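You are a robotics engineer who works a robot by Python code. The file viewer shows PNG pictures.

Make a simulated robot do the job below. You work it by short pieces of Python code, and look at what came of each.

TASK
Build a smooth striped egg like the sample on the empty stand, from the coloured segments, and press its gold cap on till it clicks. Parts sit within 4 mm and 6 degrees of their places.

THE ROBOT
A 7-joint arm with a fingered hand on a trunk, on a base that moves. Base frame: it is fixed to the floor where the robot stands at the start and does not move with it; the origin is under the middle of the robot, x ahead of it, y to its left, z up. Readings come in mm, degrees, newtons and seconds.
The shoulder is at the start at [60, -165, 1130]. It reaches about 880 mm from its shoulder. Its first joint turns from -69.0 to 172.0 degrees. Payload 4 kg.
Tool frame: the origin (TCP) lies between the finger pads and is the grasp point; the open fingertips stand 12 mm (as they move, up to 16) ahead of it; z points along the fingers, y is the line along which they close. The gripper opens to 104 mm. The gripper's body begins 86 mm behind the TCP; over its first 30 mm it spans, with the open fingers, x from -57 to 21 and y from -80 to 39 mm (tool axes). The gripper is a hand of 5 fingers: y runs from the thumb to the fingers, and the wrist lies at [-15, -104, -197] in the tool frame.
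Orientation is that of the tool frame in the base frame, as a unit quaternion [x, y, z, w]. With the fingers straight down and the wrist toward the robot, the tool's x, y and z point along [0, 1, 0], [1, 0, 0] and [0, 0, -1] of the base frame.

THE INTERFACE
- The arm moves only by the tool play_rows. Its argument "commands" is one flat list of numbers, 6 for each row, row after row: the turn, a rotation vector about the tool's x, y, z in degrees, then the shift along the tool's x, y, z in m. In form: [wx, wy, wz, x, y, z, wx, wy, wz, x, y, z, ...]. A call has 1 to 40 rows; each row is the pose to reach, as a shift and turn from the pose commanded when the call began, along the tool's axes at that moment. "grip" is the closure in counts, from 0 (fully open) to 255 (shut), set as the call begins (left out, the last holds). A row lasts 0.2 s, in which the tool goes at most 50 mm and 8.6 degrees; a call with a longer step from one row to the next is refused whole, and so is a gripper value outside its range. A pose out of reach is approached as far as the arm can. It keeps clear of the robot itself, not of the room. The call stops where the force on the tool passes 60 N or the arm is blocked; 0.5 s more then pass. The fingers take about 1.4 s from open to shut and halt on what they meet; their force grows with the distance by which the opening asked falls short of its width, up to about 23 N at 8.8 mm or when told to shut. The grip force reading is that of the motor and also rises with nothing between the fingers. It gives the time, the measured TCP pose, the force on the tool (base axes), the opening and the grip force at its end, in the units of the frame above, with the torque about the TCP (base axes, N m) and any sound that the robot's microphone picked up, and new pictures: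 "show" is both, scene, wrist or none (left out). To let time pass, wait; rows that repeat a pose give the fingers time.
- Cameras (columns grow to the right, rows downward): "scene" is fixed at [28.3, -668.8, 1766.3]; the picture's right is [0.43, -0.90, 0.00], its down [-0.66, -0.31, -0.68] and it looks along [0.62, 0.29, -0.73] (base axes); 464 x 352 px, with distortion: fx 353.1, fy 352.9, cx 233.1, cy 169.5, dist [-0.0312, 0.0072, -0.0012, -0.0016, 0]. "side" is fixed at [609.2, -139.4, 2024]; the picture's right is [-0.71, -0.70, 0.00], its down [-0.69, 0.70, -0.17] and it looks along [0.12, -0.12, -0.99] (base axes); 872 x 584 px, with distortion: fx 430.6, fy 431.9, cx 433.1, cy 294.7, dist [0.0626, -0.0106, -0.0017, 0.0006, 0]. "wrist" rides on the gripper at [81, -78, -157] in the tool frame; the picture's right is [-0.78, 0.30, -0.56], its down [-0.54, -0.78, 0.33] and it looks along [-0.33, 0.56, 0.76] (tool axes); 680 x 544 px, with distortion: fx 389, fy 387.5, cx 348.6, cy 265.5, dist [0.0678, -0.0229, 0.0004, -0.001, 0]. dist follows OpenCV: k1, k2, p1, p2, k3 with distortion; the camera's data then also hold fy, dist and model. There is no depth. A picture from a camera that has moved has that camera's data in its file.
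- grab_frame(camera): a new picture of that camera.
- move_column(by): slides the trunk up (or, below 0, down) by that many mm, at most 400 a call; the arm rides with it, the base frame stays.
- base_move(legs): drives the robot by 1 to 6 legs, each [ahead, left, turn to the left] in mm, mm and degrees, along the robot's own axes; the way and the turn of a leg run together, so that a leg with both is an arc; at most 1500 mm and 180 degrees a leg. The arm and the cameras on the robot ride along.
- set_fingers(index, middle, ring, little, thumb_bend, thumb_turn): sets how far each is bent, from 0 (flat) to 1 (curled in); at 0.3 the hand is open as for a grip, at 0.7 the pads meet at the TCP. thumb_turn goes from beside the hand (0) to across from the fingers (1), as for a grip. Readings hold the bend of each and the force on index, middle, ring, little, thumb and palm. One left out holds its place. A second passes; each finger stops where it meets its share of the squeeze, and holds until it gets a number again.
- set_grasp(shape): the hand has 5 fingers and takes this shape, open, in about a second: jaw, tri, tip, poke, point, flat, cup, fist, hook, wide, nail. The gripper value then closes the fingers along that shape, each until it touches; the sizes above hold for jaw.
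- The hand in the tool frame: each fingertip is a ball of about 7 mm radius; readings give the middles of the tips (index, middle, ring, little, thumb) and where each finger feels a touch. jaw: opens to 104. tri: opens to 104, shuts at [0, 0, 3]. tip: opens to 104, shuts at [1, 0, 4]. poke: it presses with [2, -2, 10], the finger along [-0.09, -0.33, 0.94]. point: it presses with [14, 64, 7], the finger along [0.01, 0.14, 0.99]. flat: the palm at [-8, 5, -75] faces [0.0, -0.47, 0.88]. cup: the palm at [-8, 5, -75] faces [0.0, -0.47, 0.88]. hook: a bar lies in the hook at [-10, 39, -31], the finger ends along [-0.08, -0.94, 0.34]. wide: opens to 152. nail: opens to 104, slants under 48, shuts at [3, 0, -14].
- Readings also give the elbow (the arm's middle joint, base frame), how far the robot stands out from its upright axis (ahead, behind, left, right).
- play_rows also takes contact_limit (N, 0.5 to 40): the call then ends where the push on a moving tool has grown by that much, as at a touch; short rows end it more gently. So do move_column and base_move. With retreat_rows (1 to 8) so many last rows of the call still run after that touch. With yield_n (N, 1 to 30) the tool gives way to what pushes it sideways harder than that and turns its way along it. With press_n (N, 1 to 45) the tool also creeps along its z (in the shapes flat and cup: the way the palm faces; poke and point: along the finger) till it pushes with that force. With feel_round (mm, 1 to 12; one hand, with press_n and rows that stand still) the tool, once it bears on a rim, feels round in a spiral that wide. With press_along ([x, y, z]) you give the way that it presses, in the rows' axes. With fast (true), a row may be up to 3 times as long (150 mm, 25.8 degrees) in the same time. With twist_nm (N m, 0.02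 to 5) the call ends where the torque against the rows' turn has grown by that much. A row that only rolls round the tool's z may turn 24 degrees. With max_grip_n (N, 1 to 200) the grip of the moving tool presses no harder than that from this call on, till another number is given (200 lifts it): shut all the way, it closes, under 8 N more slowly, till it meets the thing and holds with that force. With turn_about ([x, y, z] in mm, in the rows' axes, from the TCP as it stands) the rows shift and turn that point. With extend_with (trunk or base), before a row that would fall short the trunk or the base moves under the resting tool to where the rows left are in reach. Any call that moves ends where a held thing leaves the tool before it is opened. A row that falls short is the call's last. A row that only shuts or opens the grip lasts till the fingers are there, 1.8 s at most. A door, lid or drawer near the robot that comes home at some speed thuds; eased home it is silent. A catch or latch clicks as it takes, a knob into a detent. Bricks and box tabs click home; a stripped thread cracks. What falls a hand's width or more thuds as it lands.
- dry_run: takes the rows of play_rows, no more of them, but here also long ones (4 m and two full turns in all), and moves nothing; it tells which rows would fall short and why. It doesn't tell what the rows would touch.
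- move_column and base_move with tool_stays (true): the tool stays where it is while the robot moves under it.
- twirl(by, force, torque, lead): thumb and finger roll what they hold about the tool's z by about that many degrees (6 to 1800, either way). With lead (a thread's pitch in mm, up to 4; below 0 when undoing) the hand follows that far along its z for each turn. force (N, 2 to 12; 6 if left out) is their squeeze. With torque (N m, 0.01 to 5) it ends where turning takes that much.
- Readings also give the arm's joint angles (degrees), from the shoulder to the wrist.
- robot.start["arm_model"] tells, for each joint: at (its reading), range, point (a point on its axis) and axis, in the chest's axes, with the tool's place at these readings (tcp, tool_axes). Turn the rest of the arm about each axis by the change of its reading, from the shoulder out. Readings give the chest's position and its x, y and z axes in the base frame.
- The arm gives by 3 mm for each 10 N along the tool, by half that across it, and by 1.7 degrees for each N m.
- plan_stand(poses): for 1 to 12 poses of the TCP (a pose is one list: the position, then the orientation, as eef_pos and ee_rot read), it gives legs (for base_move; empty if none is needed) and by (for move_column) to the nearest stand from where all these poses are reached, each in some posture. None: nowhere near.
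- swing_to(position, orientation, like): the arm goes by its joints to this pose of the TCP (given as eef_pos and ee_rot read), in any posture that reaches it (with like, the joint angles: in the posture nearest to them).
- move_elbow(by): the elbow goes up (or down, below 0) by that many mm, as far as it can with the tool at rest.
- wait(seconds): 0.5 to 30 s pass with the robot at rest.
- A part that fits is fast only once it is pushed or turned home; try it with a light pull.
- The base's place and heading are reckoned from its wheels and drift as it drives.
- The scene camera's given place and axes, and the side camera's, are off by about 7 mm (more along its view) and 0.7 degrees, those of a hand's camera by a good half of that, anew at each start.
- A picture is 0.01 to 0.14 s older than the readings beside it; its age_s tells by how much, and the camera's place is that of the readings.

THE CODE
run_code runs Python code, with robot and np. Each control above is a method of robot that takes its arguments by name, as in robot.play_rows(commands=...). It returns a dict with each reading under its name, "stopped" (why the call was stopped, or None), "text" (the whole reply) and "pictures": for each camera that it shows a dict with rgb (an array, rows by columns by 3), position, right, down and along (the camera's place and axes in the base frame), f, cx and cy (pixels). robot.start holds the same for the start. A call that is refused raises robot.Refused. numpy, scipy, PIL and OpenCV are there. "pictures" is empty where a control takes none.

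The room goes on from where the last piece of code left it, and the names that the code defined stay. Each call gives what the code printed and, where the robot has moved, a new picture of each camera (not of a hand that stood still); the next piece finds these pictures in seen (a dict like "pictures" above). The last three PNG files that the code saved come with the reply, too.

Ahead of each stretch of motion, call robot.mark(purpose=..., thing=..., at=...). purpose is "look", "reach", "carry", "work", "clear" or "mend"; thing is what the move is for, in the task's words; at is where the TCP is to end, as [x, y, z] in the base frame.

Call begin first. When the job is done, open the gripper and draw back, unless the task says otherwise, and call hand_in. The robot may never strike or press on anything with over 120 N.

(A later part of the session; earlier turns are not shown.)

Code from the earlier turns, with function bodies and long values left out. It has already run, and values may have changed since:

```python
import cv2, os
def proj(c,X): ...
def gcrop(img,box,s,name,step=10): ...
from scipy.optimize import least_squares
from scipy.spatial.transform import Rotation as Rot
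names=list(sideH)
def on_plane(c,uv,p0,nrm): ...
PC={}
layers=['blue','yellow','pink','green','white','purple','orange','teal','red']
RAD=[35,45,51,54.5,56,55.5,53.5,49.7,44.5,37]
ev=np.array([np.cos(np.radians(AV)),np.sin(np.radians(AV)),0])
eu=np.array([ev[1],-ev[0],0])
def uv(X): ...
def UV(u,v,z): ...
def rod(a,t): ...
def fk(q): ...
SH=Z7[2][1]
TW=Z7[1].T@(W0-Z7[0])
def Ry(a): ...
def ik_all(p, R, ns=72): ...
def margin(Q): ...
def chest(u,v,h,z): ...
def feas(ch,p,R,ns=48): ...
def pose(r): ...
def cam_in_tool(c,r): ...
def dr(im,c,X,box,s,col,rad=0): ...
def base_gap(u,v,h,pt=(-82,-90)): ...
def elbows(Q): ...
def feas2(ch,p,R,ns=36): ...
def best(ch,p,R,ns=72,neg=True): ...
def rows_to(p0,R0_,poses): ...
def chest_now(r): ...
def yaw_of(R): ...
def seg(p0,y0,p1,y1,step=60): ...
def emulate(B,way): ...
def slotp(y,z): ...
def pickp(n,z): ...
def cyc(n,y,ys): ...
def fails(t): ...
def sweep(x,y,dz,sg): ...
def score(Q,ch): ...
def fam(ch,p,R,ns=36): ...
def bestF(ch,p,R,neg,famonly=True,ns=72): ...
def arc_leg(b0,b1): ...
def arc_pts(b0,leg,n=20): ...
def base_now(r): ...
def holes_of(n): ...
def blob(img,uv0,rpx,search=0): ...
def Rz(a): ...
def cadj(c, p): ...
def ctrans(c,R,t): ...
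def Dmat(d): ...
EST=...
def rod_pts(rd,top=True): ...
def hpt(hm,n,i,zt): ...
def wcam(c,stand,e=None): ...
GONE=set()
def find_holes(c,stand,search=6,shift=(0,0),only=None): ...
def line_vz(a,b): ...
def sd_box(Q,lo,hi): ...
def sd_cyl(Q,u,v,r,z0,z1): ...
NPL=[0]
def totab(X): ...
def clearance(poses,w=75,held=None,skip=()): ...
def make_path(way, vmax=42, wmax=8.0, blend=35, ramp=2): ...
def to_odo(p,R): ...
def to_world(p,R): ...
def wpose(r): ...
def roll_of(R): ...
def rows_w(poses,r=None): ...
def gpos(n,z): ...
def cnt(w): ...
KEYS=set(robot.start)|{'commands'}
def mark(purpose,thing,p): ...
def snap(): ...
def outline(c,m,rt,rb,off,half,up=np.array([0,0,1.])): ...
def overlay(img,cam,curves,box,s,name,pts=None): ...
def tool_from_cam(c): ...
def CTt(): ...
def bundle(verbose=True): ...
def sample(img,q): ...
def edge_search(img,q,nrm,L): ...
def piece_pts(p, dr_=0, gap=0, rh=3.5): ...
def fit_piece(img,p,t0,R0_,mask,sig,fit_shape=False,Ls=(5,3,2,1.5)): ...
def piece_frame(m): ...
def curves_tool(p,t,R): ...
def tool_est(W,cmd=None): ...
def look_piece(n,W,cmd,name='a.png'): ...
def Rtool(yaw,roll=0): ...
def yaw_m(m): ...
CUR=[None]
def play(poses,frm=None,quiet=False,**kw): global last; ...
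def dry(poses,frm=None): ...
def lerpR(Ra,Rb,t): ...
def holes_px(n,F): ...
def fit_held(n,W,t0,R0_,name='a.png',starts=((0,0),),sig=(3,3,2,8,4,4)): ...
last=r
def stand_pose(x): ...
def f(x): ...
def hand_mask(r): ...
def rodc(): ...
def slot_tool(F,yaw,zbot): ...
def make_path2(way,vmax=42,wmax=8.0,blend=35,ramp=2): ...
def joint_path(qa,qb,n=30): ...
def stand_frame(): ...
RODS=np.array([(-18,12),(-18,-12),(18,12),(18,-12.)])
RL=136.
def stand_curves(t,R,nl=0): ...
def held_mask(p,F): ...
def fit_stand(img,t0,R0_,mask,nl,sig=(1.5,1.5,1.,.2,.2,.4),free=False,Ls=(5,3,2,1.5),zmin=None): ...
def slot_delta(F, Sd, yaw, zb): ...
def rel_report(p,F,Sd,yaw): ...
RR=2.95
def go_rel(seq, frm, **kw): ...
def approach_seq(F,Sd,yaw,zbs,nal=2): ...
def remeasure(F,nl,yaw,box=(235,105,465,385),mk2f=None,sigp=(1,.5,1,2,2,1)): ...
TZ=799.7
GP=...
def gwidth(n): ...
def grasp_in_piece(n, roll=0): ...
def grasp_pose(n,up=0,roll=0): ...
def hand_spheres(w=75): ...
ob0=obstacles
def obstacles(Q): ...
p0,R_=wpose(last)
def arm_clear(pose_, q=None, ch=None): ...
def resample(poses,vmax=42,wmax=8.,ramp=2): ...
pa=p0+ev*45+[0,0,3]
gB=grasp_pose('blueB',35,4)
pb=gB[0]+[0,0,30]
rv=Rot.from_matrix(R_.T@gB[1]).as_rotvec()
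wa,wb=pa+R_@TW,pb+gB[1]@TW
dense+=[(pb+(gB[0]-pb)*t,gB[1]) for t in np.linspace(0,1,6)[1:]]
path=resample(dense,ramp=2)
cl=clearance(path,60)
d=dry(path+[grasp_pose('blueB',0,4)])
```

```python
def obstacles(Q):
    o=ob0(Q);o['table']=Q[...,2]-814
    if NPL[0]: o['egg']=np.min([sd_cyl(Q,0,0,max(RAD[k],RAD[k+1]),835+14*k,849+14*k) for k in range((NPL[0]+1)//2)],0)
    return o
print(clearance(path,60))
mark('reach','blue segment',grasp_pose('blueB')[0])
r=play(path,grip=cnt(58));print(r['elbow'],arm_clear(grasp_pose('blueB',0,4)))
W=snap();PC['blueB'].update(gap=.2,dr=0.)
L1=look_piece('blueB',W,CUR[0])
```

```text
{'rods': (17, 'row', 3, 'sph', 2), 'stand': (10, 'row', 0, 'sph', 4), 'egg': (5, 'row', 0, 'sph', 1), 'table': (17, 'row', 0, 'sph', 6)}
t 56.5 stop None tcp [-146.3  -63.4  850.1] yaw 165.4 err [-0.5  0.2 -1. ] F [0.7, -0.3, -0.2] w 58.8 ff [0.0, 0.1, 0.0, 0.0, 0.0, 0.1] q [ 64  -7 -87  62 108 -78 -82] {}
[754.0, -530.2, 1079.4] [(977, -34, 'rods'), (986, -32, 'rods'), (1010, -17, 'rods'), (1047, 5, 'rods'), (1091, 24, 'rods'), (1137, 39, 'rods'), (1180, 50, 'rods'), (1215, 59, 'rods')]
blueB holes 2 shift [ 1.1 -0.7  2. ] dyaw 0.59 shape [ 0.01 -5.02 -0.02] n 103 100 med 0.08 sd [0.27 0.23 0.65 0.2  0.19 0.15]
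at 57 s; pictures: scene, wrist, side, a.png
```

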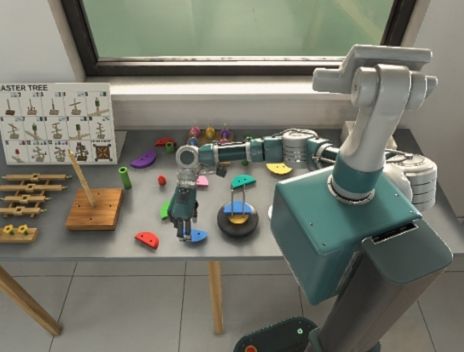

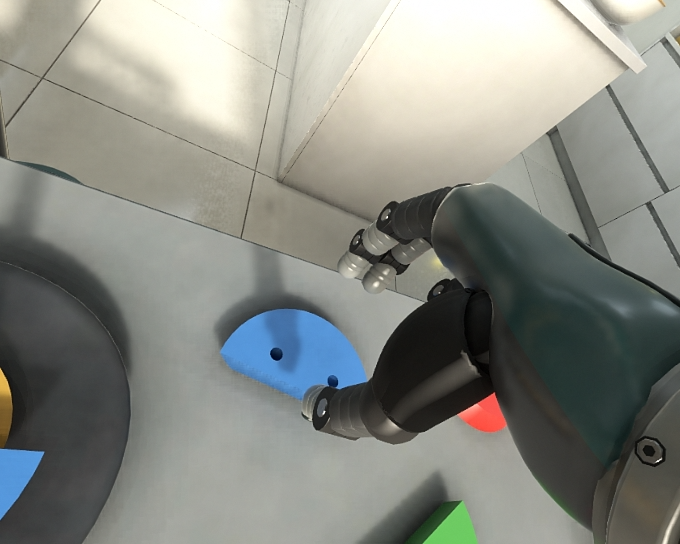

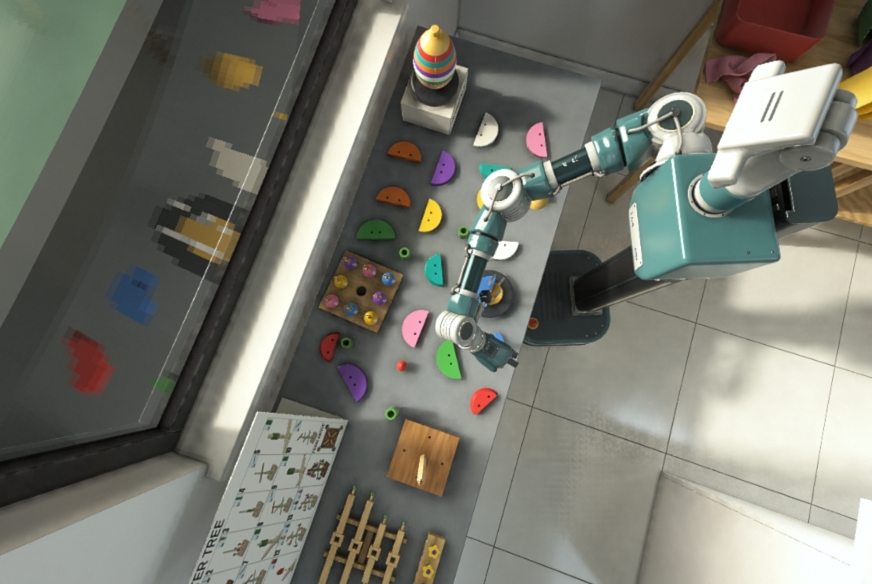

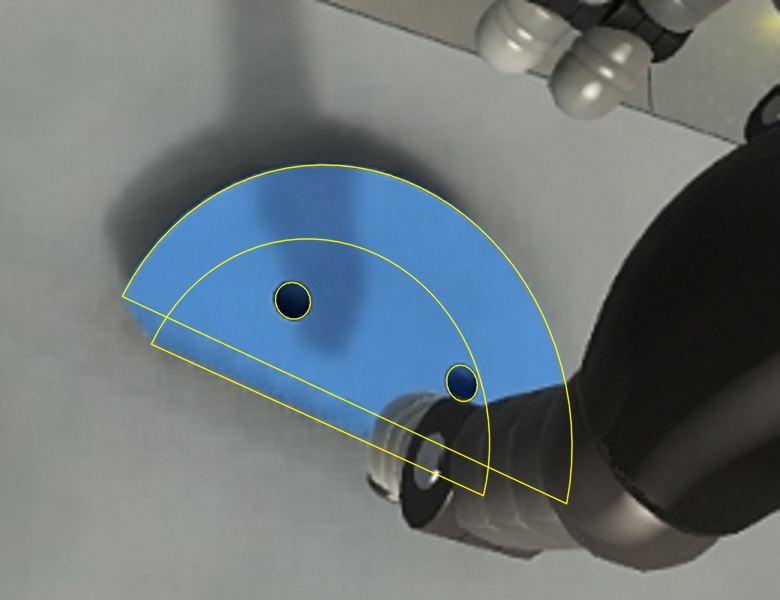

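```python
EST['zt']=TZ+14;EST['rod'][3:]=971.6,835.6
for n in names: PC[n]['c'][2]=TZ+14;PC[n]['gap']=.2
def look_piece(n,W,cmd,name='a.png',free_r=False,search=14):
    p=PC[n];pt,Rt=tool_est(W,cmd);t0=Rt.T@(p['c']-pt);R0_=Rt.T@piece_frame(p['m']);c=CTt();mask=hand_mask(last);sh=[]
    for s in(-1,1):
        X=t0+R0_@[s*p['half'],p['off'],0];q=proj(c,X)[0]
        if mask[int(q[1]),int(q[0])]: continue
        b=blob(W['rgb'],q,3.4*389/((X-c['position'])@c['along']),search)
        if b and b[2]>.25: sh.append(on_plane(c,b[0],X,R0_[:,2])[0]-X)
    if sh: t0=t0+(np.mean(sh,0) if np.linalg.norm(sh[0]-sh[-1])<2 else sh[-1])
    F=fit_piece(W['rgb'],p,t0,R0_,mask,[3,3,.8,.25,.25,2],free_r,Ls=(4,2.5,2,1.5))
    if free_r: p['dr']=p.get('dr',0)+F['x'][6]
    cw_=pt+Rt@F['t'];m=Rt@F['R'][:,1];m[2]=0;m/=np.linalg.norm(m)
    print(n,'holes',len(sh),'shift',(cw_-p['c']).round(1),'dyaw',np.degrees(np.cross(p['m'],m)[2]).round(2),'shape',F['x'][6:].round(2),'n',F['n'],F['nin'],'med',round(F['med'],2),'sd',F['sd'][:3].round(2))
    if name:
        q=proj(c,F['t']+F['R'][:,1]*20)[0].astype(int);box=(max(q[0]-130,0),max(q[1]-100,0),min(q[0]+130,680),min(q[1]+100,544))
        overlay(W['rgb'],c,curves_tool(p,F['t'],F['R']),box,2,name)
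    p['c']=np.r_[cw_[:2],TZ+14];p['m']=m
    return dict(F,c=cw_,m=m,pt=pt,Rt=Rt)
def fit_piece(img,p,t0,R0_,mask,sig,fit_shape=False,Ls=(5,3,2,1.5)):
    c=CTt();im=img.astype(np.float32);x=np.zeros(9);sg=np.r_[sig,(1,.05,.1) if fit_shape else(.12,.05,.1)]
    def model(x):
        X,T=piece_pts(p,p.get('dr',0)+x[6],p.get('gap',0)+x[7],3.5+x[8]);R=Rot.from_rotvec(np.radians(x[3:6])).as_matrix()@R0_
        ctr=np.array([0,20.,0]);return (X-ctr)@R.T+R0_@ctr+t0+x[:3],T@R.T,R,t0+x[:3]+R0_@ctr-R@ctr
    for it,L in enumerate(Ls):
        X,T,_,_=model(x);q=proj(c,X);d=proj(c,X+T*.1)-q;d/=np.linalg.norm(d,axis=1,keepdims=True);nrm=np.c_[d[:,1],-d[:,0]]
        qi=np.clip(q.round().astype(int),0,[679,543]);o,st=edge_search(im,q,nrm,L)
        ok=(mask[qi[:,1],qi[:,0]]==0)&(st>6)&(np.abs(o)<L+.3);tg=q+nrm*o[:,None]
        if L>2.6: ok[70:110]=False
        f=lambda x:np.r_[(((proj(c,model(x)[0])-tg)*nrm).sum(1)/.35)[ok],x/sg]
        rho=lambda z:np.array([np.where(np.arange(len(z))<ok.sum(),a,b) for a,b in zip((2*np.log1p(z/2),1/(1+z/2),-.5/(1+z/2)**2),(z,z*0+1,z*0))])
        Sx=least_squares(f,x,loss=rho);x=Sx.x
    _,_,R,t=model(x);e=f(x)[:-9]*.35
    return dict(t=t,R=R,x=x,n=int(ok.sum()),nin=int((np.abs(e)<.6).sum()),med=float(np.median(np.abs(e))),sd=np.sqrt(np.diag(np.linalg.pinv(Sx.jac.T@Sx.jac))))
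def tips_report(F,w):
    h=w/2+7;print('finger heights',[round(14-(F['R'].T@(np.array(t)-F['t']))[2],1) for t in[(8.8,h,3.7),(-8.8,h,3.5),(0,-h,2.5)]],'thumb x,y',(F['R'].T@(np.array([0,-h,2.5])-F['t']))[:2].round(1))
def descend(n,L,roll=0):
    t,R=grasp_in_piece(n,roll);tg=L['t']+L['R']@t;Rg=L['R']@R;up=-L['R'][:,2];H=-tg@up;lat=tg+up*H
    hs=[h for h in np.arange(H-4,6,-4.5)]+[4,2,.8,0]
    return go_rel([(lat*min(1,(i+1)/3)-up*(H-h),lerpR(np.eye(3),Rg,min(1,(i+1)/3))) for i,h in enumerate(hs)],(L['pt'],L['Rt']),contact_limit=3)
L1=look_piece('blueB',W,CUR[0],None)
r=descend('blueB',L1,4);print(r['elbow'])
W=snap();L2=look_piece('blueB',W,CUR[0]);tips_report(L2,gwidth('blueB'))
```

```text
blueB holes 2 shift [ 1.1 -0.7  0.4] dyaw 0.65 shape [ 0.01 -0.01 -0.02] n 101 94 med 0.09 sd [0.17 0.16 0.42]
t 59.5 stop None tcp [-145.5  -63.6  816.9] yaw 165.8 err [-1.4  0.3  0.3] F [-0.3, -0.1, 0.6] w 58.8 ff [0.1, 0.1, 0.1, 0.0, 0.0, 0.1] q [ 61  -8 -88  58 106 -77 -86] {}
[744.0, -528.4, 1066.6]
blueB holes 1 shift [-0.8  0.2  0.4] dyaw -0.02 shape [0.02 0.   0.01] n 91 88 med 0.08 sd [0.18 0.18 0.38]
finger heights [np.float64(17.0), np.float64(16.1), np.float64(11.7)] thumb x,y [ 0.8 -7.1]
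at 59 s; pictures: scene, wrist, side, a.png
```

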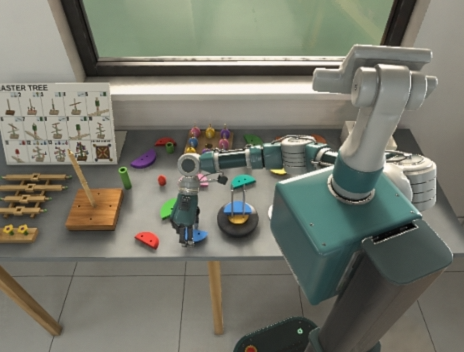

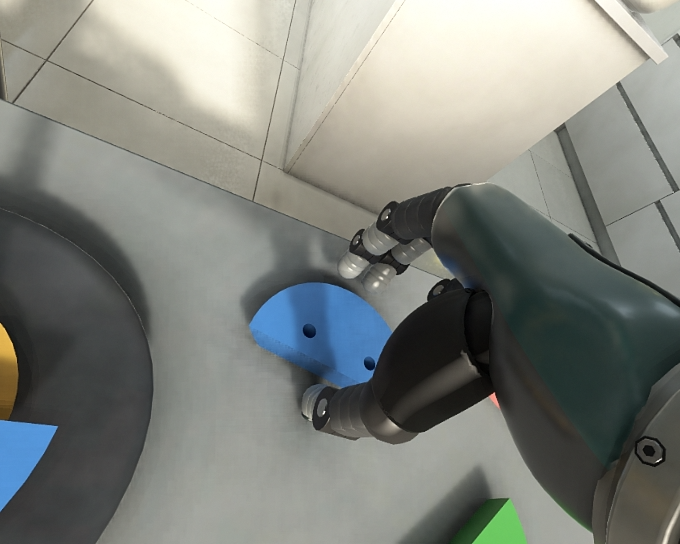

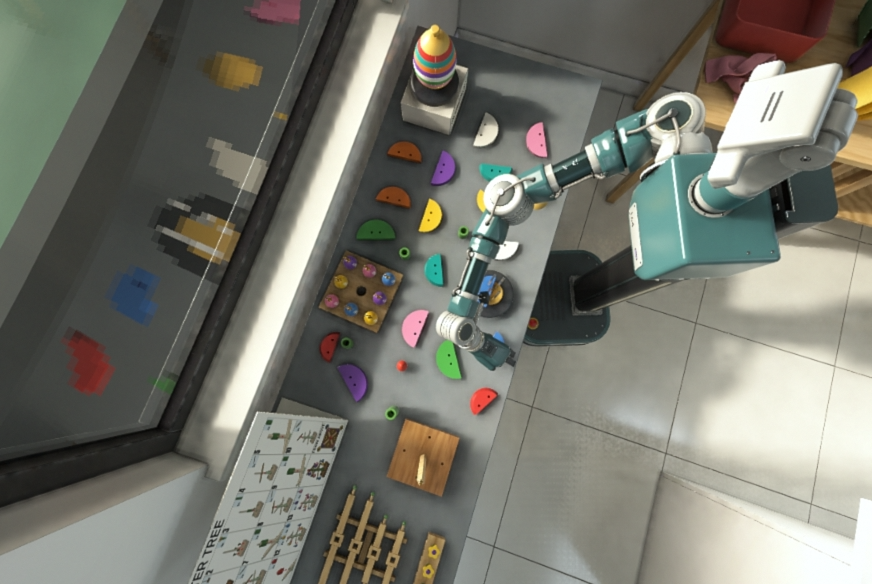

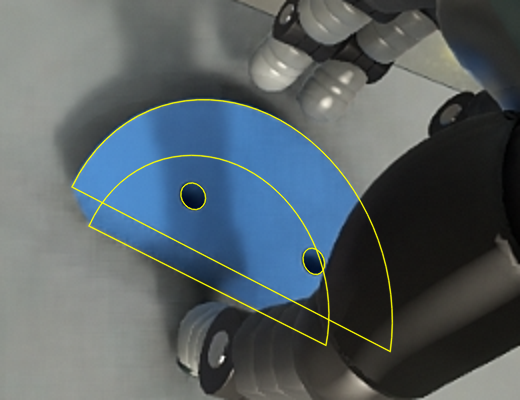

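```python
def touch_report(r):
    T=r.get('touch') or [None]*5;p_,R_=wpose(r)
    for k in(0,1,2,4):
        if T[k] is not None:
            d=R_@(np.array(T[k])-r['fingertips'][k]);print(' touch',k,T[k],'dist',np.linalg.norm(d).round(1),'down',np.degrees(np.arcsin(-d[2]/np.linalg.norm(d))).round(),end=';')
    print()
p0,R_=CUR[0]
r=play([(p0-[0,0,.6],R_)]*7,grip=cnt(38),max_grip_n=5);touch_report(r)
W=snap();p=PC['blueB']
F=fit_piece(W['rgb'],p,L2['t']-[0,0,.6],L2['R'],hand_mask(last),(2,2,1.5,5,3,3),Ls=(6,4,2.5,2,1.5));print(F['t'].round(1),np.degrees(Rot.from_matrix(L2['R'].T@F['R']).as_rotvec()).round(1),F['n'],F['nin'],F['sd'][:6].round(2));tips_report(F,r['width'])
overlay(W['rgb'],CTt(),curves_tool(p,F['t'],F['R']),(220,240,440,440),3,'a.png')
```

```text
t 62.0 stop None tcp [-144.6  -63.9  814.8] yaw 165.8 err [-1.2 -0.6 -1.2] F [1.1, 0.3, 0.0] w 40.0 ff [1.1, 2.6, 0.0, 0.0, 3.9, 0.0] q [ 61  -8 -88  58 105 -77 -86] {'mean force': [0.02, -0.12, 0.04], 'touch': [[7.8, 20.8, 4.0], [-8.0, 21.1, 3.0], None, None, [0.3, -23.2, 3.0]]}
 touch 0 [7.8, 20.8, 4.0] dist 6.7 down 0.0; touch 1 [-8.0, 21.1, 3.0] dist 6.7 down -0.0; touch 4 [0.3, -23.2, 3.0] dist 5.7 down -5.0;
[ -1.3 -22.6  -0.9] [-0.3 -0.3  0.5] 66 63 [0.24 0.24 0.51 0.44 0.31 0.23]
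finger heights [np.float64(15.0), np.float64(13.9), np.float64(10.3)] thumb x,y [ 1.5 -4. ]
at 62 s; pictures: scene, wrist, side, a.png
```

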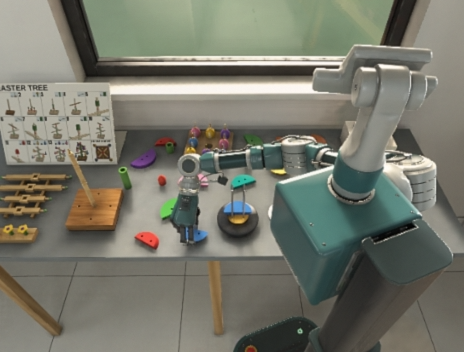

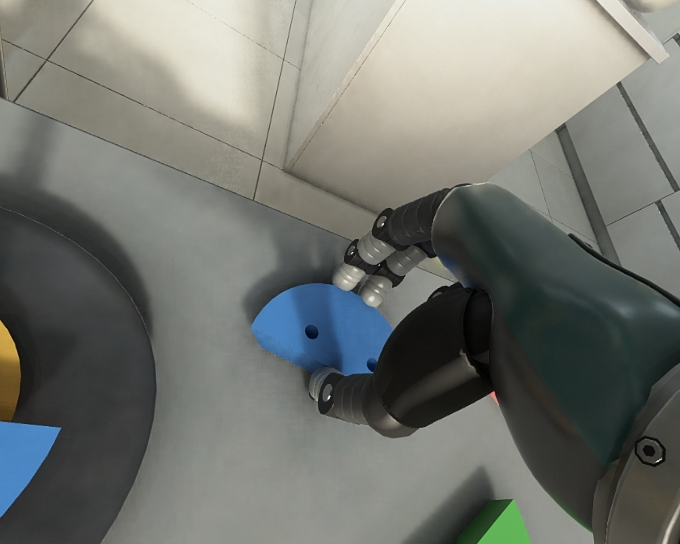

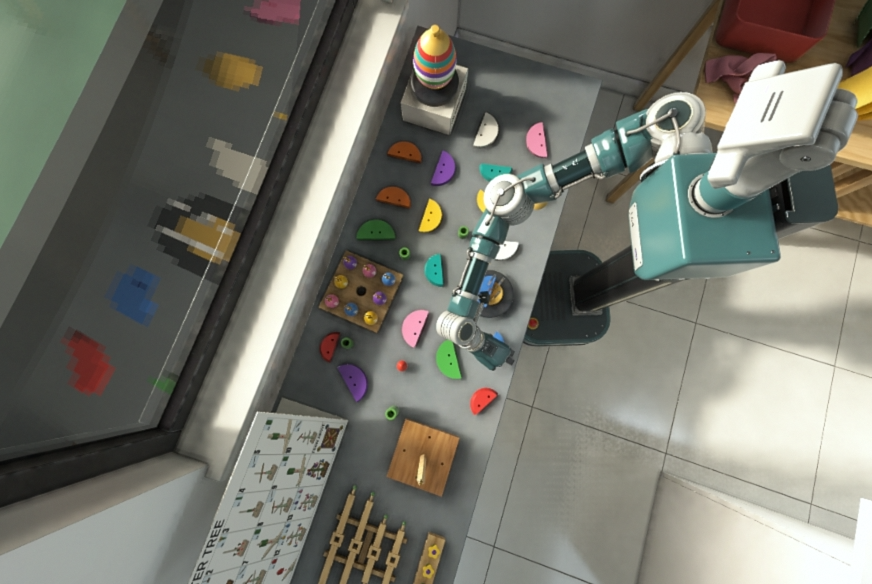

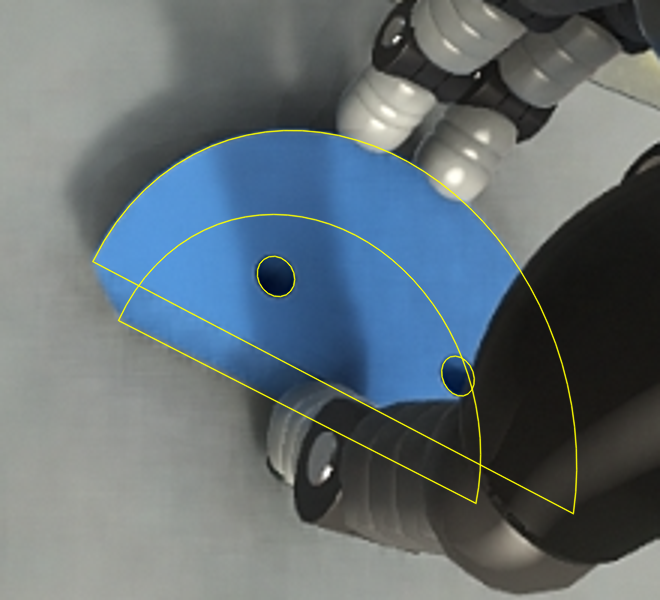

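```python
def clearance(poses,w=75,held=None,skip=()):
    H=hand_spheres(w)
    if held is not None:
        p,F=held;rr=max(p['rt'],p['rb'])-7;X=np.array([(rr*np.cos(a),7+(rr-7)*np.sin(a),7) for a in np.linspace(0,np.pi,9)]+[(s,7,7) for s in(-20,0,20)])
        H=np.vstack([H,np.c_[X@F['R'].T+F['t'],np.full(len(X),8)]])
    Q=totab(np.array([p+H[:,:3]@R.T for p,R in poses]));out={}
    for k,d in obstacles(Q).items():
        if k in skip: continue
        d=d-H[:,3];i=np.unravel_index(d.argmin(),d.shape)
        if d.min()<25: out[k]=(round(d.min()),'row',int(i[0]),'sph',int(i[1]))
    return out
def split_R(R):
    y=yaw_of(R);return y,Rot.from_matrix(Rtool(y).T@R).as_rotvec()
def yaw_path(way,blend,vmax=42,wmax=8.,ramp=2):
    # way: (position, unwrapped yaw, tilt as a rotation vector); corners rounded
    A=np.array([np.r_[p,y,t] for p,y,t in way],float)
    L=lambda d:max(np.linalg.norm(d[:3]),abs(d[3])*vmax/wmax,1e-6);pts=[A[0]]
    for i in range(1,len(A)-1):
        b=blend[i-1];a=A[i]+(A[i-1]-A[i])*min(b/L(A[i]-A[i-1]),.5);c=A[i]+(A[i+1]-A[i])*min(b/L(A[i+1]-A[i]),.5)
        pts+=[pts[-1]+(a-pts[-1])*t for t in np.linspace(0,1,12)[1:-1]]
        pts+=[(1-t)**2*a+2*t*(1-t)*A[i]+t*t*c for t in np.linspace(0,1,12)]
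    pts+=[pts[-1]+(A[-1]-pts[-1])*t for t in np.linspace(0,1,12)[1:]]
    return resample([(b[:3],Rtool(b[3])@Rot.from_rotvec(b[4:]).as_matrix()) for b in pts],vmax,wmax,ramp)
def near(y,ref): return y+360*round((ref-y)/360)
HOV=981.
def carry_path(F,y0,ys,via=None,lift=70):
    p0,R_=CUR[0] or wpose(last);ps,Rs=slot_tool(F,ys,HOV);a,ta=split_R(R_);b,tb=split_R(Rs);a=near(a,y0);b=near(b,ys)
    d=(ps-p0)*[1,1,0];D=np.linalg.norm(d);top=ps[2]+28
    mid=via or [(np.r_[(ps-d/D*min(115,D*.85))[:2],top],max(.15,1-115/D))]
    way=[(p0,a,ta),(p0+[0,0,lift],a,ta)]+[(m,a+(b-a)*f,ta+(tb-ta)*f) for m,f in mid]+[(np.r_[ps[:2],top],b,tb),(ps,b,tb)]
    return yaw_path(way,[30]+[45]*len(mid)+[14])
FH=F;path=carry_path(FH,166,180);cl=clearance(path[2:],42,(p,FH),('table',));d=dry(path+[slot_tool(FH,180,930)]);print(len(path),cl,d)
if 'every row' in d:
    mark('carry','blue segment',slot_tool(FH,180,932)[0]);r=play(path);touch_report(r);GONE.add('blueB')
    W,pt,Rt,F,Sd=remeasure(FH,0,180,box=(200,230,440,480),sigp=(1,1,1,3,2,1.5))
```

```text
11 {'rods': (8, 'row', 8, 'sph', 33)} every row is in reach
t 65.3 stop None tcp [ -0.8 -23.5 996. ] yaw 179.8 err [ 1.3  1.3 -0.4] F [0.9, 0.3, -0.5] w 40.7 ff [1.9, 2.4, 0.0, 0.1, 4.3, 0.1] q [ 77  15 -82  93 120 -93 -79] {'touch': [[7.9, 20.7, 3.0], [-8.8, 20.4, 2.7], None, None, [0.1, -22.6, 3.2]]}
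 touch 0 [7.9, 20.7, 3.0] dist 6.2 down 0.0; touch 1 [-8.8, 20.4, 2.7] dist 7.4 down -2.0; touch 4 [0.1, -22.6, 3.2] dist 5.4 down -6.0;
held [ -1.  -22.6  -1. ] [ 5.5 -3.6  1.1] 67 67
stand [ 0.97  0.68 -0.02  0.01 -0.1   0.04 -0.12  0.03] (26, 294) 301 [0.17 0.17 0.65 0.1  0.1  0.1 ]
holes from tips (along, out, down) [array([-1.06, -0.29, -8.82]), array([-1.07,  0.27, -9.15])] tilt [-0.   0.5  0.9]
at 65 s; pictures: scene, wrist, side, a.png
```

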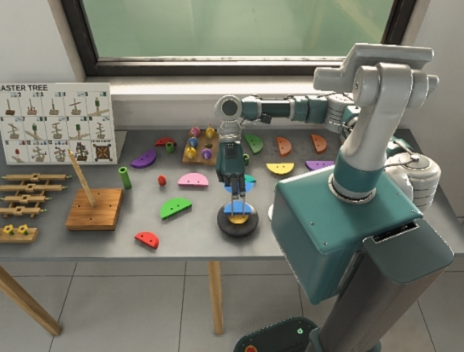

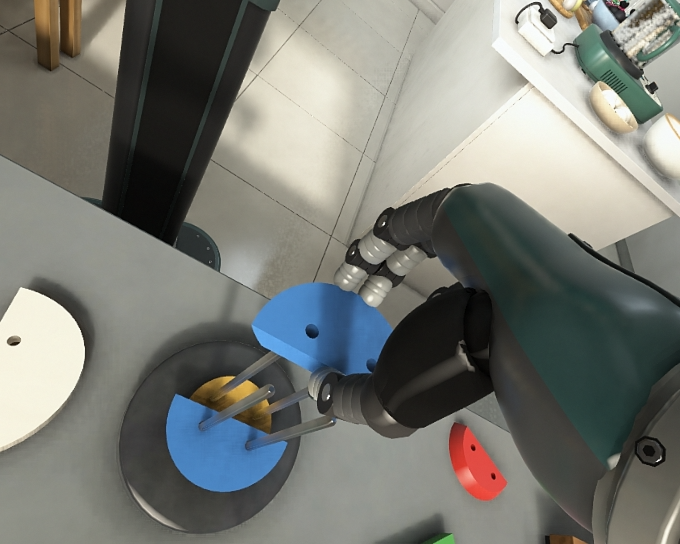

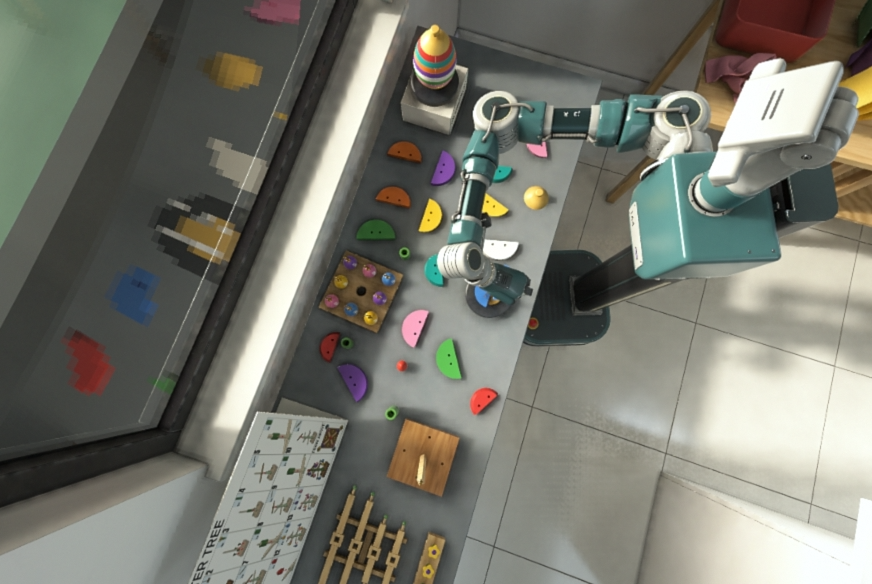

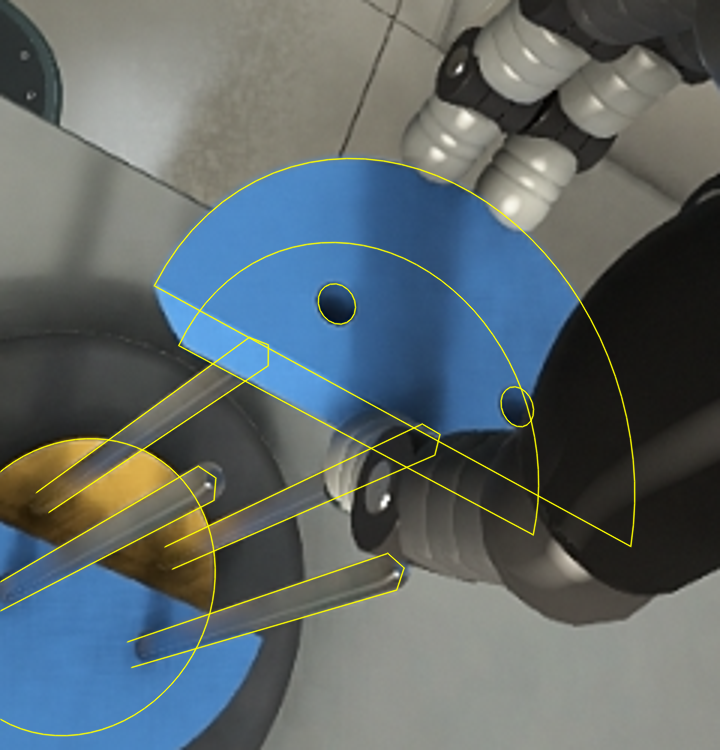

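```python
def thread(F,Sd,yaw,frm,zend,lim=2.5):
    up=Sd['R'][:,2];z=(F['t']+F['R']@[0,15,14]-Sd['t'])@up
    zbs=[z+(139.5-z)*a for a in(.35,.7,1)]+[138,136.5,135,133.3,131.3,128.8,125.5];zbs=[a for a in zbs if a>zend+1]
    zbs+=list(np.arange(121.5,zend+2,-4.5))+[zend]
    return go_rel(approach_seq(F,Sd,yaw,zbs),frm,contact_limit=lim)
r=thread(F,Sd,180,(pt,Rt),94);touch_report(r)
W,pt,Rt,F,Sd=remeasure(F,0,180,box=(200,230,440,480),sigp=(1,1,1,3,2,1.5))
```

```text
t 69.0 stop stopped in row 16: the force on the tool changed by as much as was asked; the commanded pose now lies on the row's line, as far along as the tool got tcp [ -0.  -24.  958.4] yaw -179.1 err [ 0.1  1.  13.6] F [2.3, 2.0, -2.0] w 38.0 ff [0.8, 0.9, 0.1, 0.0, 4.7, 0.0] q [ 73  15 -84  92 116 -91 -82] {'touch': [[8.7, 21.9, -1.4], [-8.6, 19.3, -0.2], None, None, [-0.4, -21.5, 3.6]], 'stopped in row 16': "the force on the tool changed by as much as was asked; the commanded pose now lies on the row's line, as far along as the tool got"}
 touch 0 [8.7, 21.9, -1.4] dist 6.9 down -55.0; touch 1 [-8.6, 19.3, -0.2] dist 6.2 down -37.0; touch 4 [-0.4, -21.5, 3.6] dist 6.0 down -0.0;
held [ -1.6 -21.8  -1.9] [ 0.2 -7.3  0.6] 56 55
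stand [ 0.46  0.66  0.14 -0.01  0.02  0.05 -0.06  0.04] (26, 226) 228 [0.23 0.23 0.59 0.12 0.11 0.11]
holes from tips (along, out, down) [array([-0.93,  1.58, 25.53]), array([-1.01,  1.56, 27.85])] tilt [-5.4 -3.7 -0.2]
at 69 s; pictures: scene, wrist, side, a.png
```

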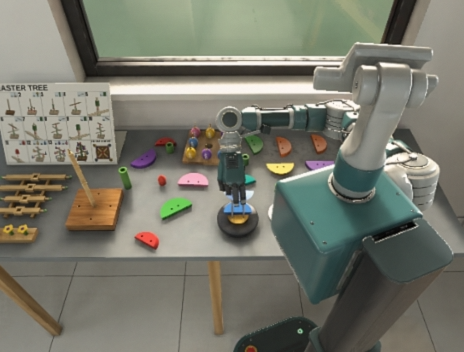

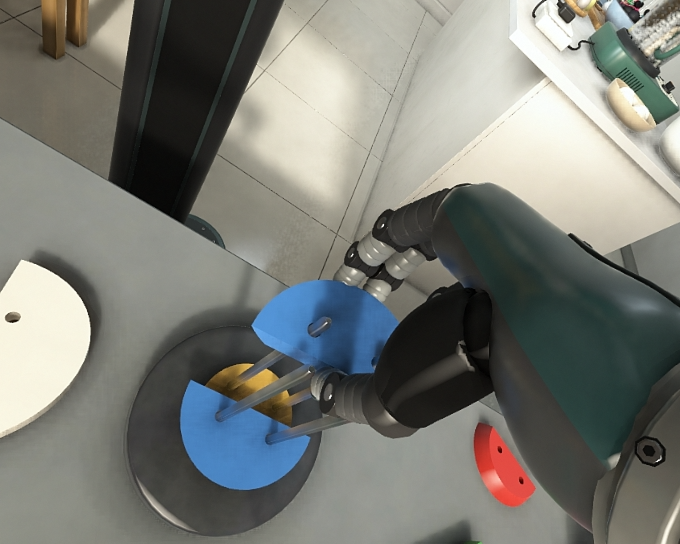

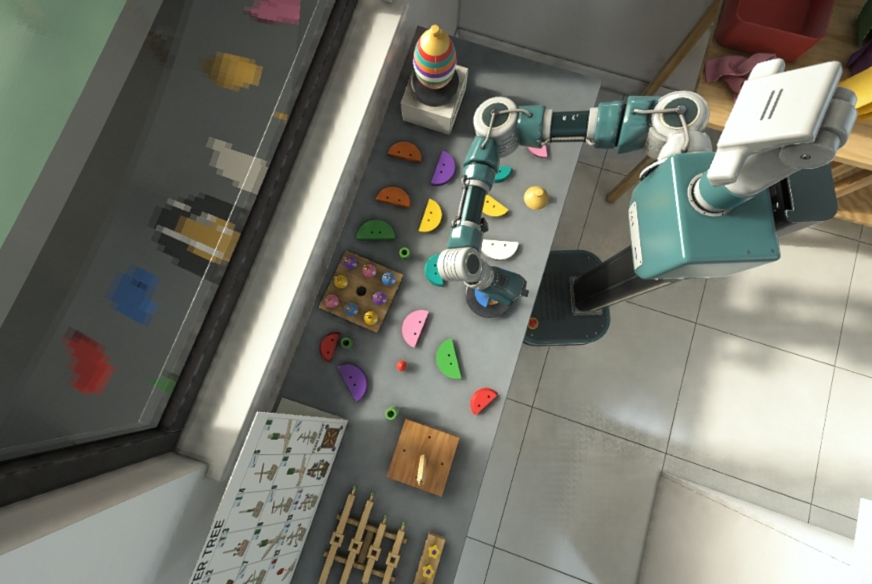

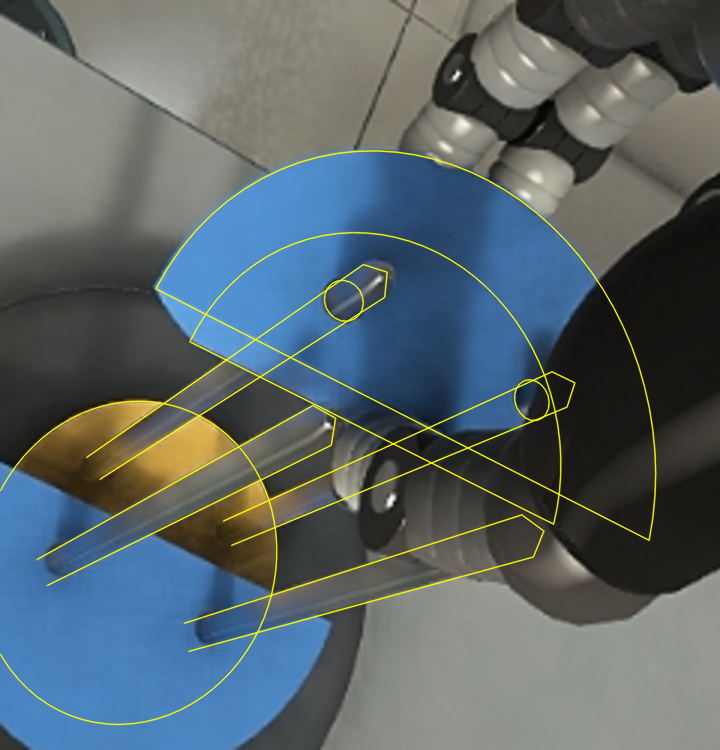

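```python
mark('clear','blue segment',wpose(last)[0])
r=robot.play_rows(commands=[0.]*6*2,grip=cnt(56));last=r;CUR[0]=None;print({k:r[k] for k in r if k not in KEYS or k in('force','width','finger forces')})
def seat_check(k,yaw,W=None,name='a.png',extra=True):
    # fit the half of layer k in slot yaw and report how it sits
    W=W or snap();pt,Rt=tool_est(W,CUR[0]);mk=hand_mask(last);ts,Rs_=stand_frame()
    Sd=fit_stand(W['rgb'],Rt.T@(ts-pt),Rt.T@Rs_,mk,k+1);p=PC[layers[k]+'A'];a=np.radians(yaw);Rp=Sd['R']@piece_frame(np.array([-np.sin(a),np.cos(a),0]));tp=Sd['t']+Sd['R']@[0,0,14*k+14]
    print('stand',Sd['x'].round(2),Sd['n'],Sd['nin'])
    q=proj(CTt(),tp)[0].astype(int);box=(max(q[0]-110,0),max(q[1]-110,0),min(q[0]+130,680),min(q[1]+110,544))
    overlay(W['rgb'],CTt(),stand_curves(Sd['t'],Sd['R'],k+1)[4:],box,3,name)
    return Sd
Sd=seat_check(0,180)
```

```text
{'force': [-0.3, -0.5, 0.2], 'mean force': [0.84, 0.31, -0.41], 'width': 55.9, 'finger forces': [0.0, 0.0, 0.0, 0.0, 0.1, 0.1], "joints allow a turn about the tool's z of": [220.0, -110.0], 'heard': 'thud'}
stand [ 1.4   0.19  0.64 -0.08 -0.02  0.01 -0.12 -0.01] (52, 223) 254
at 71 s; pictures: scene, wrist, side, a.png
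```

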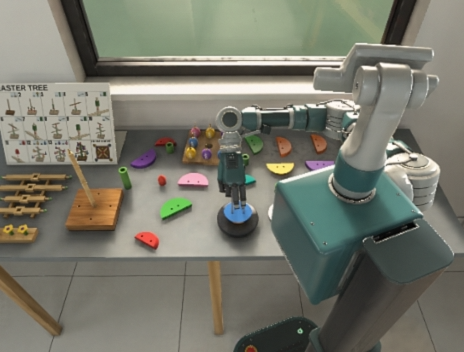

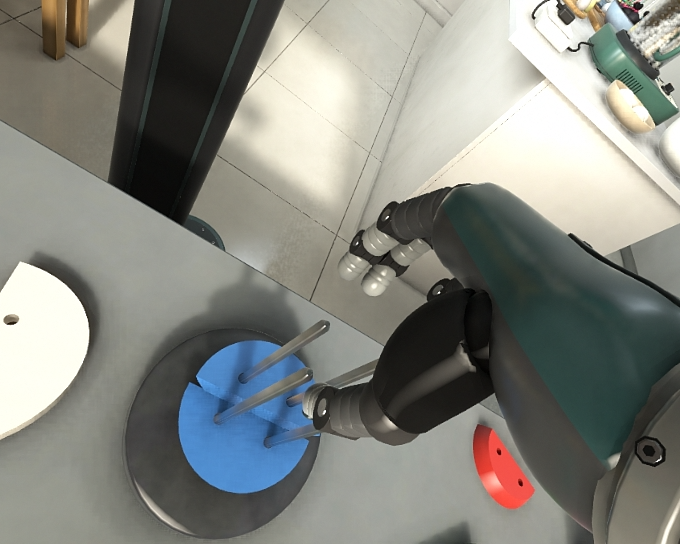

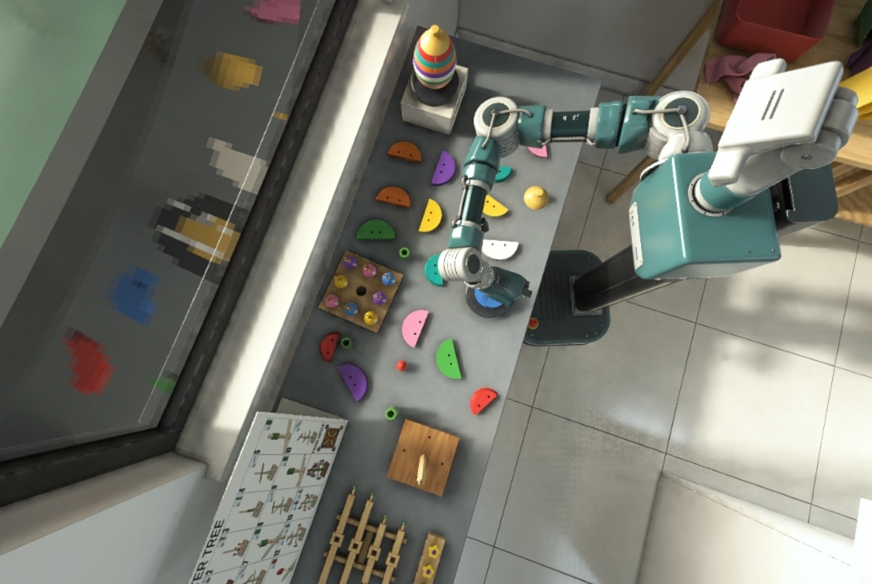

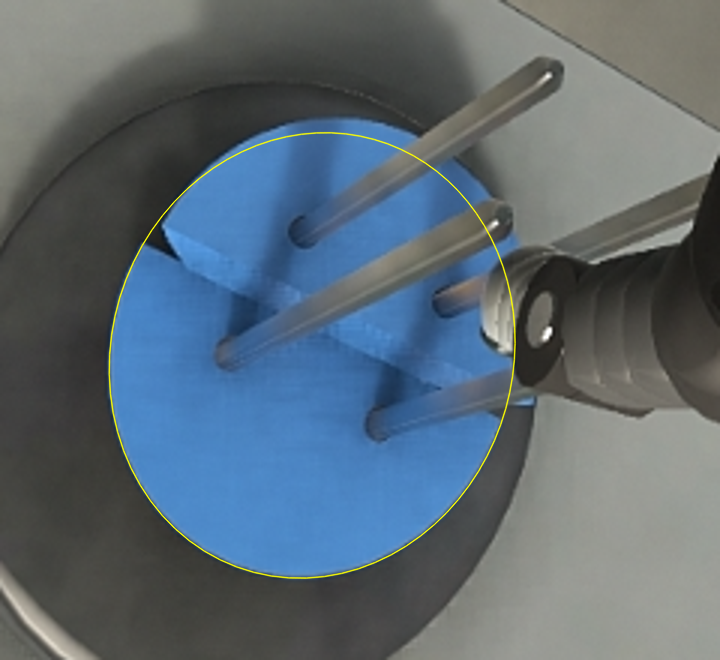

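```python
W=snap();pt,Rt=tool_est(W);mk=hand_mask(last)
def rods_mask(Sd,z0=0):
    m=np.zeros((544,680),np.uint8);c=CTt()
    for a in RODS:
        A=np.array([[*a,z] for z in np.arange(z0,RL-2,1.)])@Sd['R'].T+Sd['t']
        for q,rp in zip(proj(c,A),RR*389/((A-c['position'])@c['along'])): cv2.circle(m,(int(round(q[0])),int(round(q[1]))),int(rp+2),1,-1)
    return m
def slot_frame(Sd,k,yaw):
    a=np.radians(yaw);return Sd['t']+Sd['R']@[0,0,14*k+14],Sd['R']@piece_frame(np.array([-np.sin(a),np.cos(a),0]))
cv=[]
for yaw,dz,ax in[(0,0,0),(180,13,6)]:
    tp,Rp=slot_frame(Sd,0,yaw)
    G=fit_piece(W['rgb'],p,tp-Rp[:,2]*dz,Rp@rod(np.array([1.,0,0]),np.radians(ax)),mk|rods_mask(Sd,18+dz),(2,2,3,5,3,2),Ls=(4,2.5,2,1.5))
    print(yaw,'top middle',(Rp.T@(G['t']-tp)).round(2),'tilt',np.degrees(Rot.from_matrix(Rp.T@G['R']).as_rotvec()).round(1),'bottom edge',[(Rp.T@(G['t']+G['R']@[s,.2,14]-tp)).round(1) for s in(-34,34)],G['n'],G['nin'],G['sd'][:6].round(2));cv+=curves_tool(p,G['t'],G['R'])
overlay(W['rgb'],CTt(),cv[:1]+cv[2:],(170,330,335,500),6,'a.png');gcrop(W['rgb'],(170,330,335,500),6,'b.png')
```

```text
0 top middle [ 0.31 -0.3   1.56] tilt [-0.8  0.5  0.6] bottom edge [array([-33.6,  -0.2,  15.8]), array([34.4,  0.5, 15.3])] 115 110 [0.25 0.11 0.76 0.5  0.39 0.18]
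180 top middle [ -0.14   0.87 -12.97] tilt [5.4 0.2 0. ] bottom edge [array([-34.1,  -0.3,   1.1]), array([33.9, -0.2,  0.9])] 82 77 [0.29 0.25 0.96 0.48 0.5  0.15]
at 71 s; pictures: a.png, b.png
```

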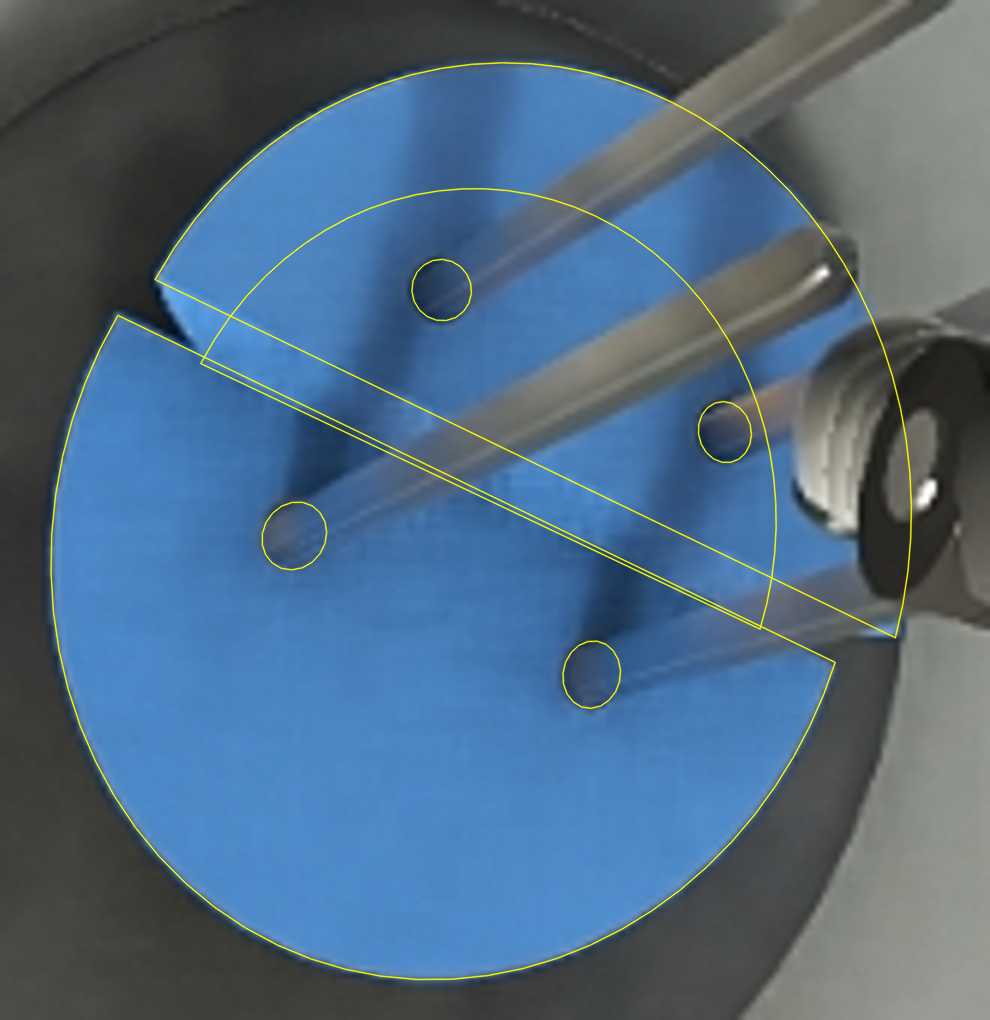

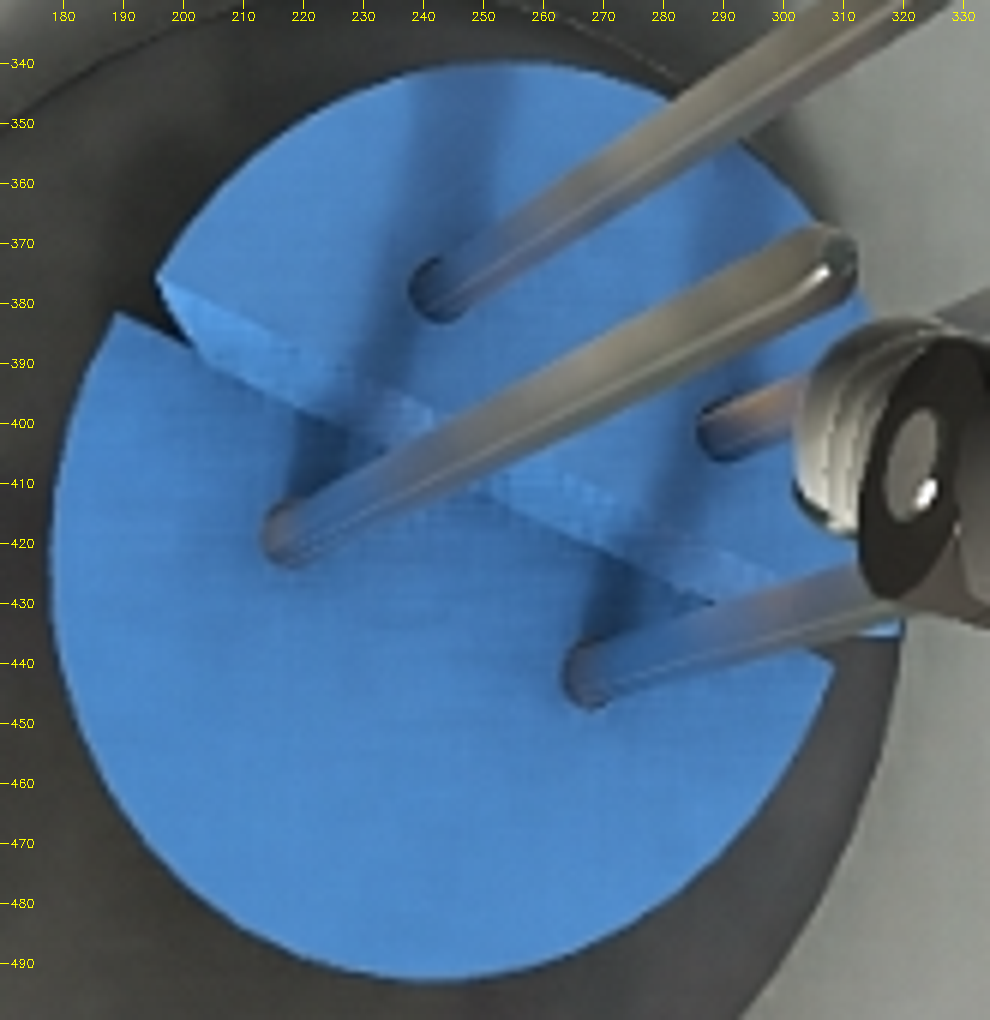

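```python
def obstacles(Q):
    o=ob0(Q);o['table']=Q[...,2]-814;o['stand']=sd_cyl(Q,*uv(rodc()),68,790,826)
    c_=uv(rodc());o['rods']=np.min([sd_cyl(Q,c_[0]+a[0],c_[1]+a[1],3,830,972) for a in RODS],0)
    if NPL[0]: o['egg']=np.min([sd_cyl(Q,*c_,max(RAD[k],RAD[k+1]),835+14*k,849+14*k) for k in range((NPL[0]+1)//2)],0)
    return o
def world_stand(Sd,pt,Rt): return pt+Rt@Sd['t'],Rt@Sd['R']
def thumb_pose(org,yaw,out,z,pitch,w):
    R=Rtool(yaw)@rod(np.array([1.,0,0]),np.radians(pitch));m=Rtool(yaw)[:,1]
    return np.r_[(org+m*out)[:2],z]-R@[0,-(w/2+7),2.6],R
org=world_stand(Sd,pt,Rt)[0];print(totab(org));NPL[0]=2
ztop=org[2]+28-2
pP=thumb_pose(org,180,19,ztop+9.4+6,30,38);pA=thumb_pose(org,180,36,ztop+9.4+40,30,38)
path=make_path2([(pt,Rt),(pt+[0,0,8]-ev*45,Rt),(pt+[0,0,-8]-ev*70,lerpR(Rt,pA[1],.6)),pA,pP],blend=(15,20,20),vmax=30)
down=[thumb_pose(org,180,19,ztop+9.4-d,30,38) for d in np.arange(-4,15,1.2)]
print(len(path),clearance(path,50,skip=('table',)),clearance(down,38,skip=('table',)),dry(path+down[-1:],(pt,Rt)))
```

```text
[ -0.07403547  -2.64556974 836.24420189]
10 {'rods': (4, 'row', 0, 'sph', 7), 'stand': (13, 'row', 9, 'sph', 1), 'egg': (16, 'row', 9, 'sph', 1)} {'rods': (6, 'row', 0, 'sph', 2), 'stand': (-4, 'row', 15, 'sph', 0), 'egg': (-2, 'row', 15, 'sph', 2)} every row is in reach
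at 71 s; pictures: scene, wrist, side
```

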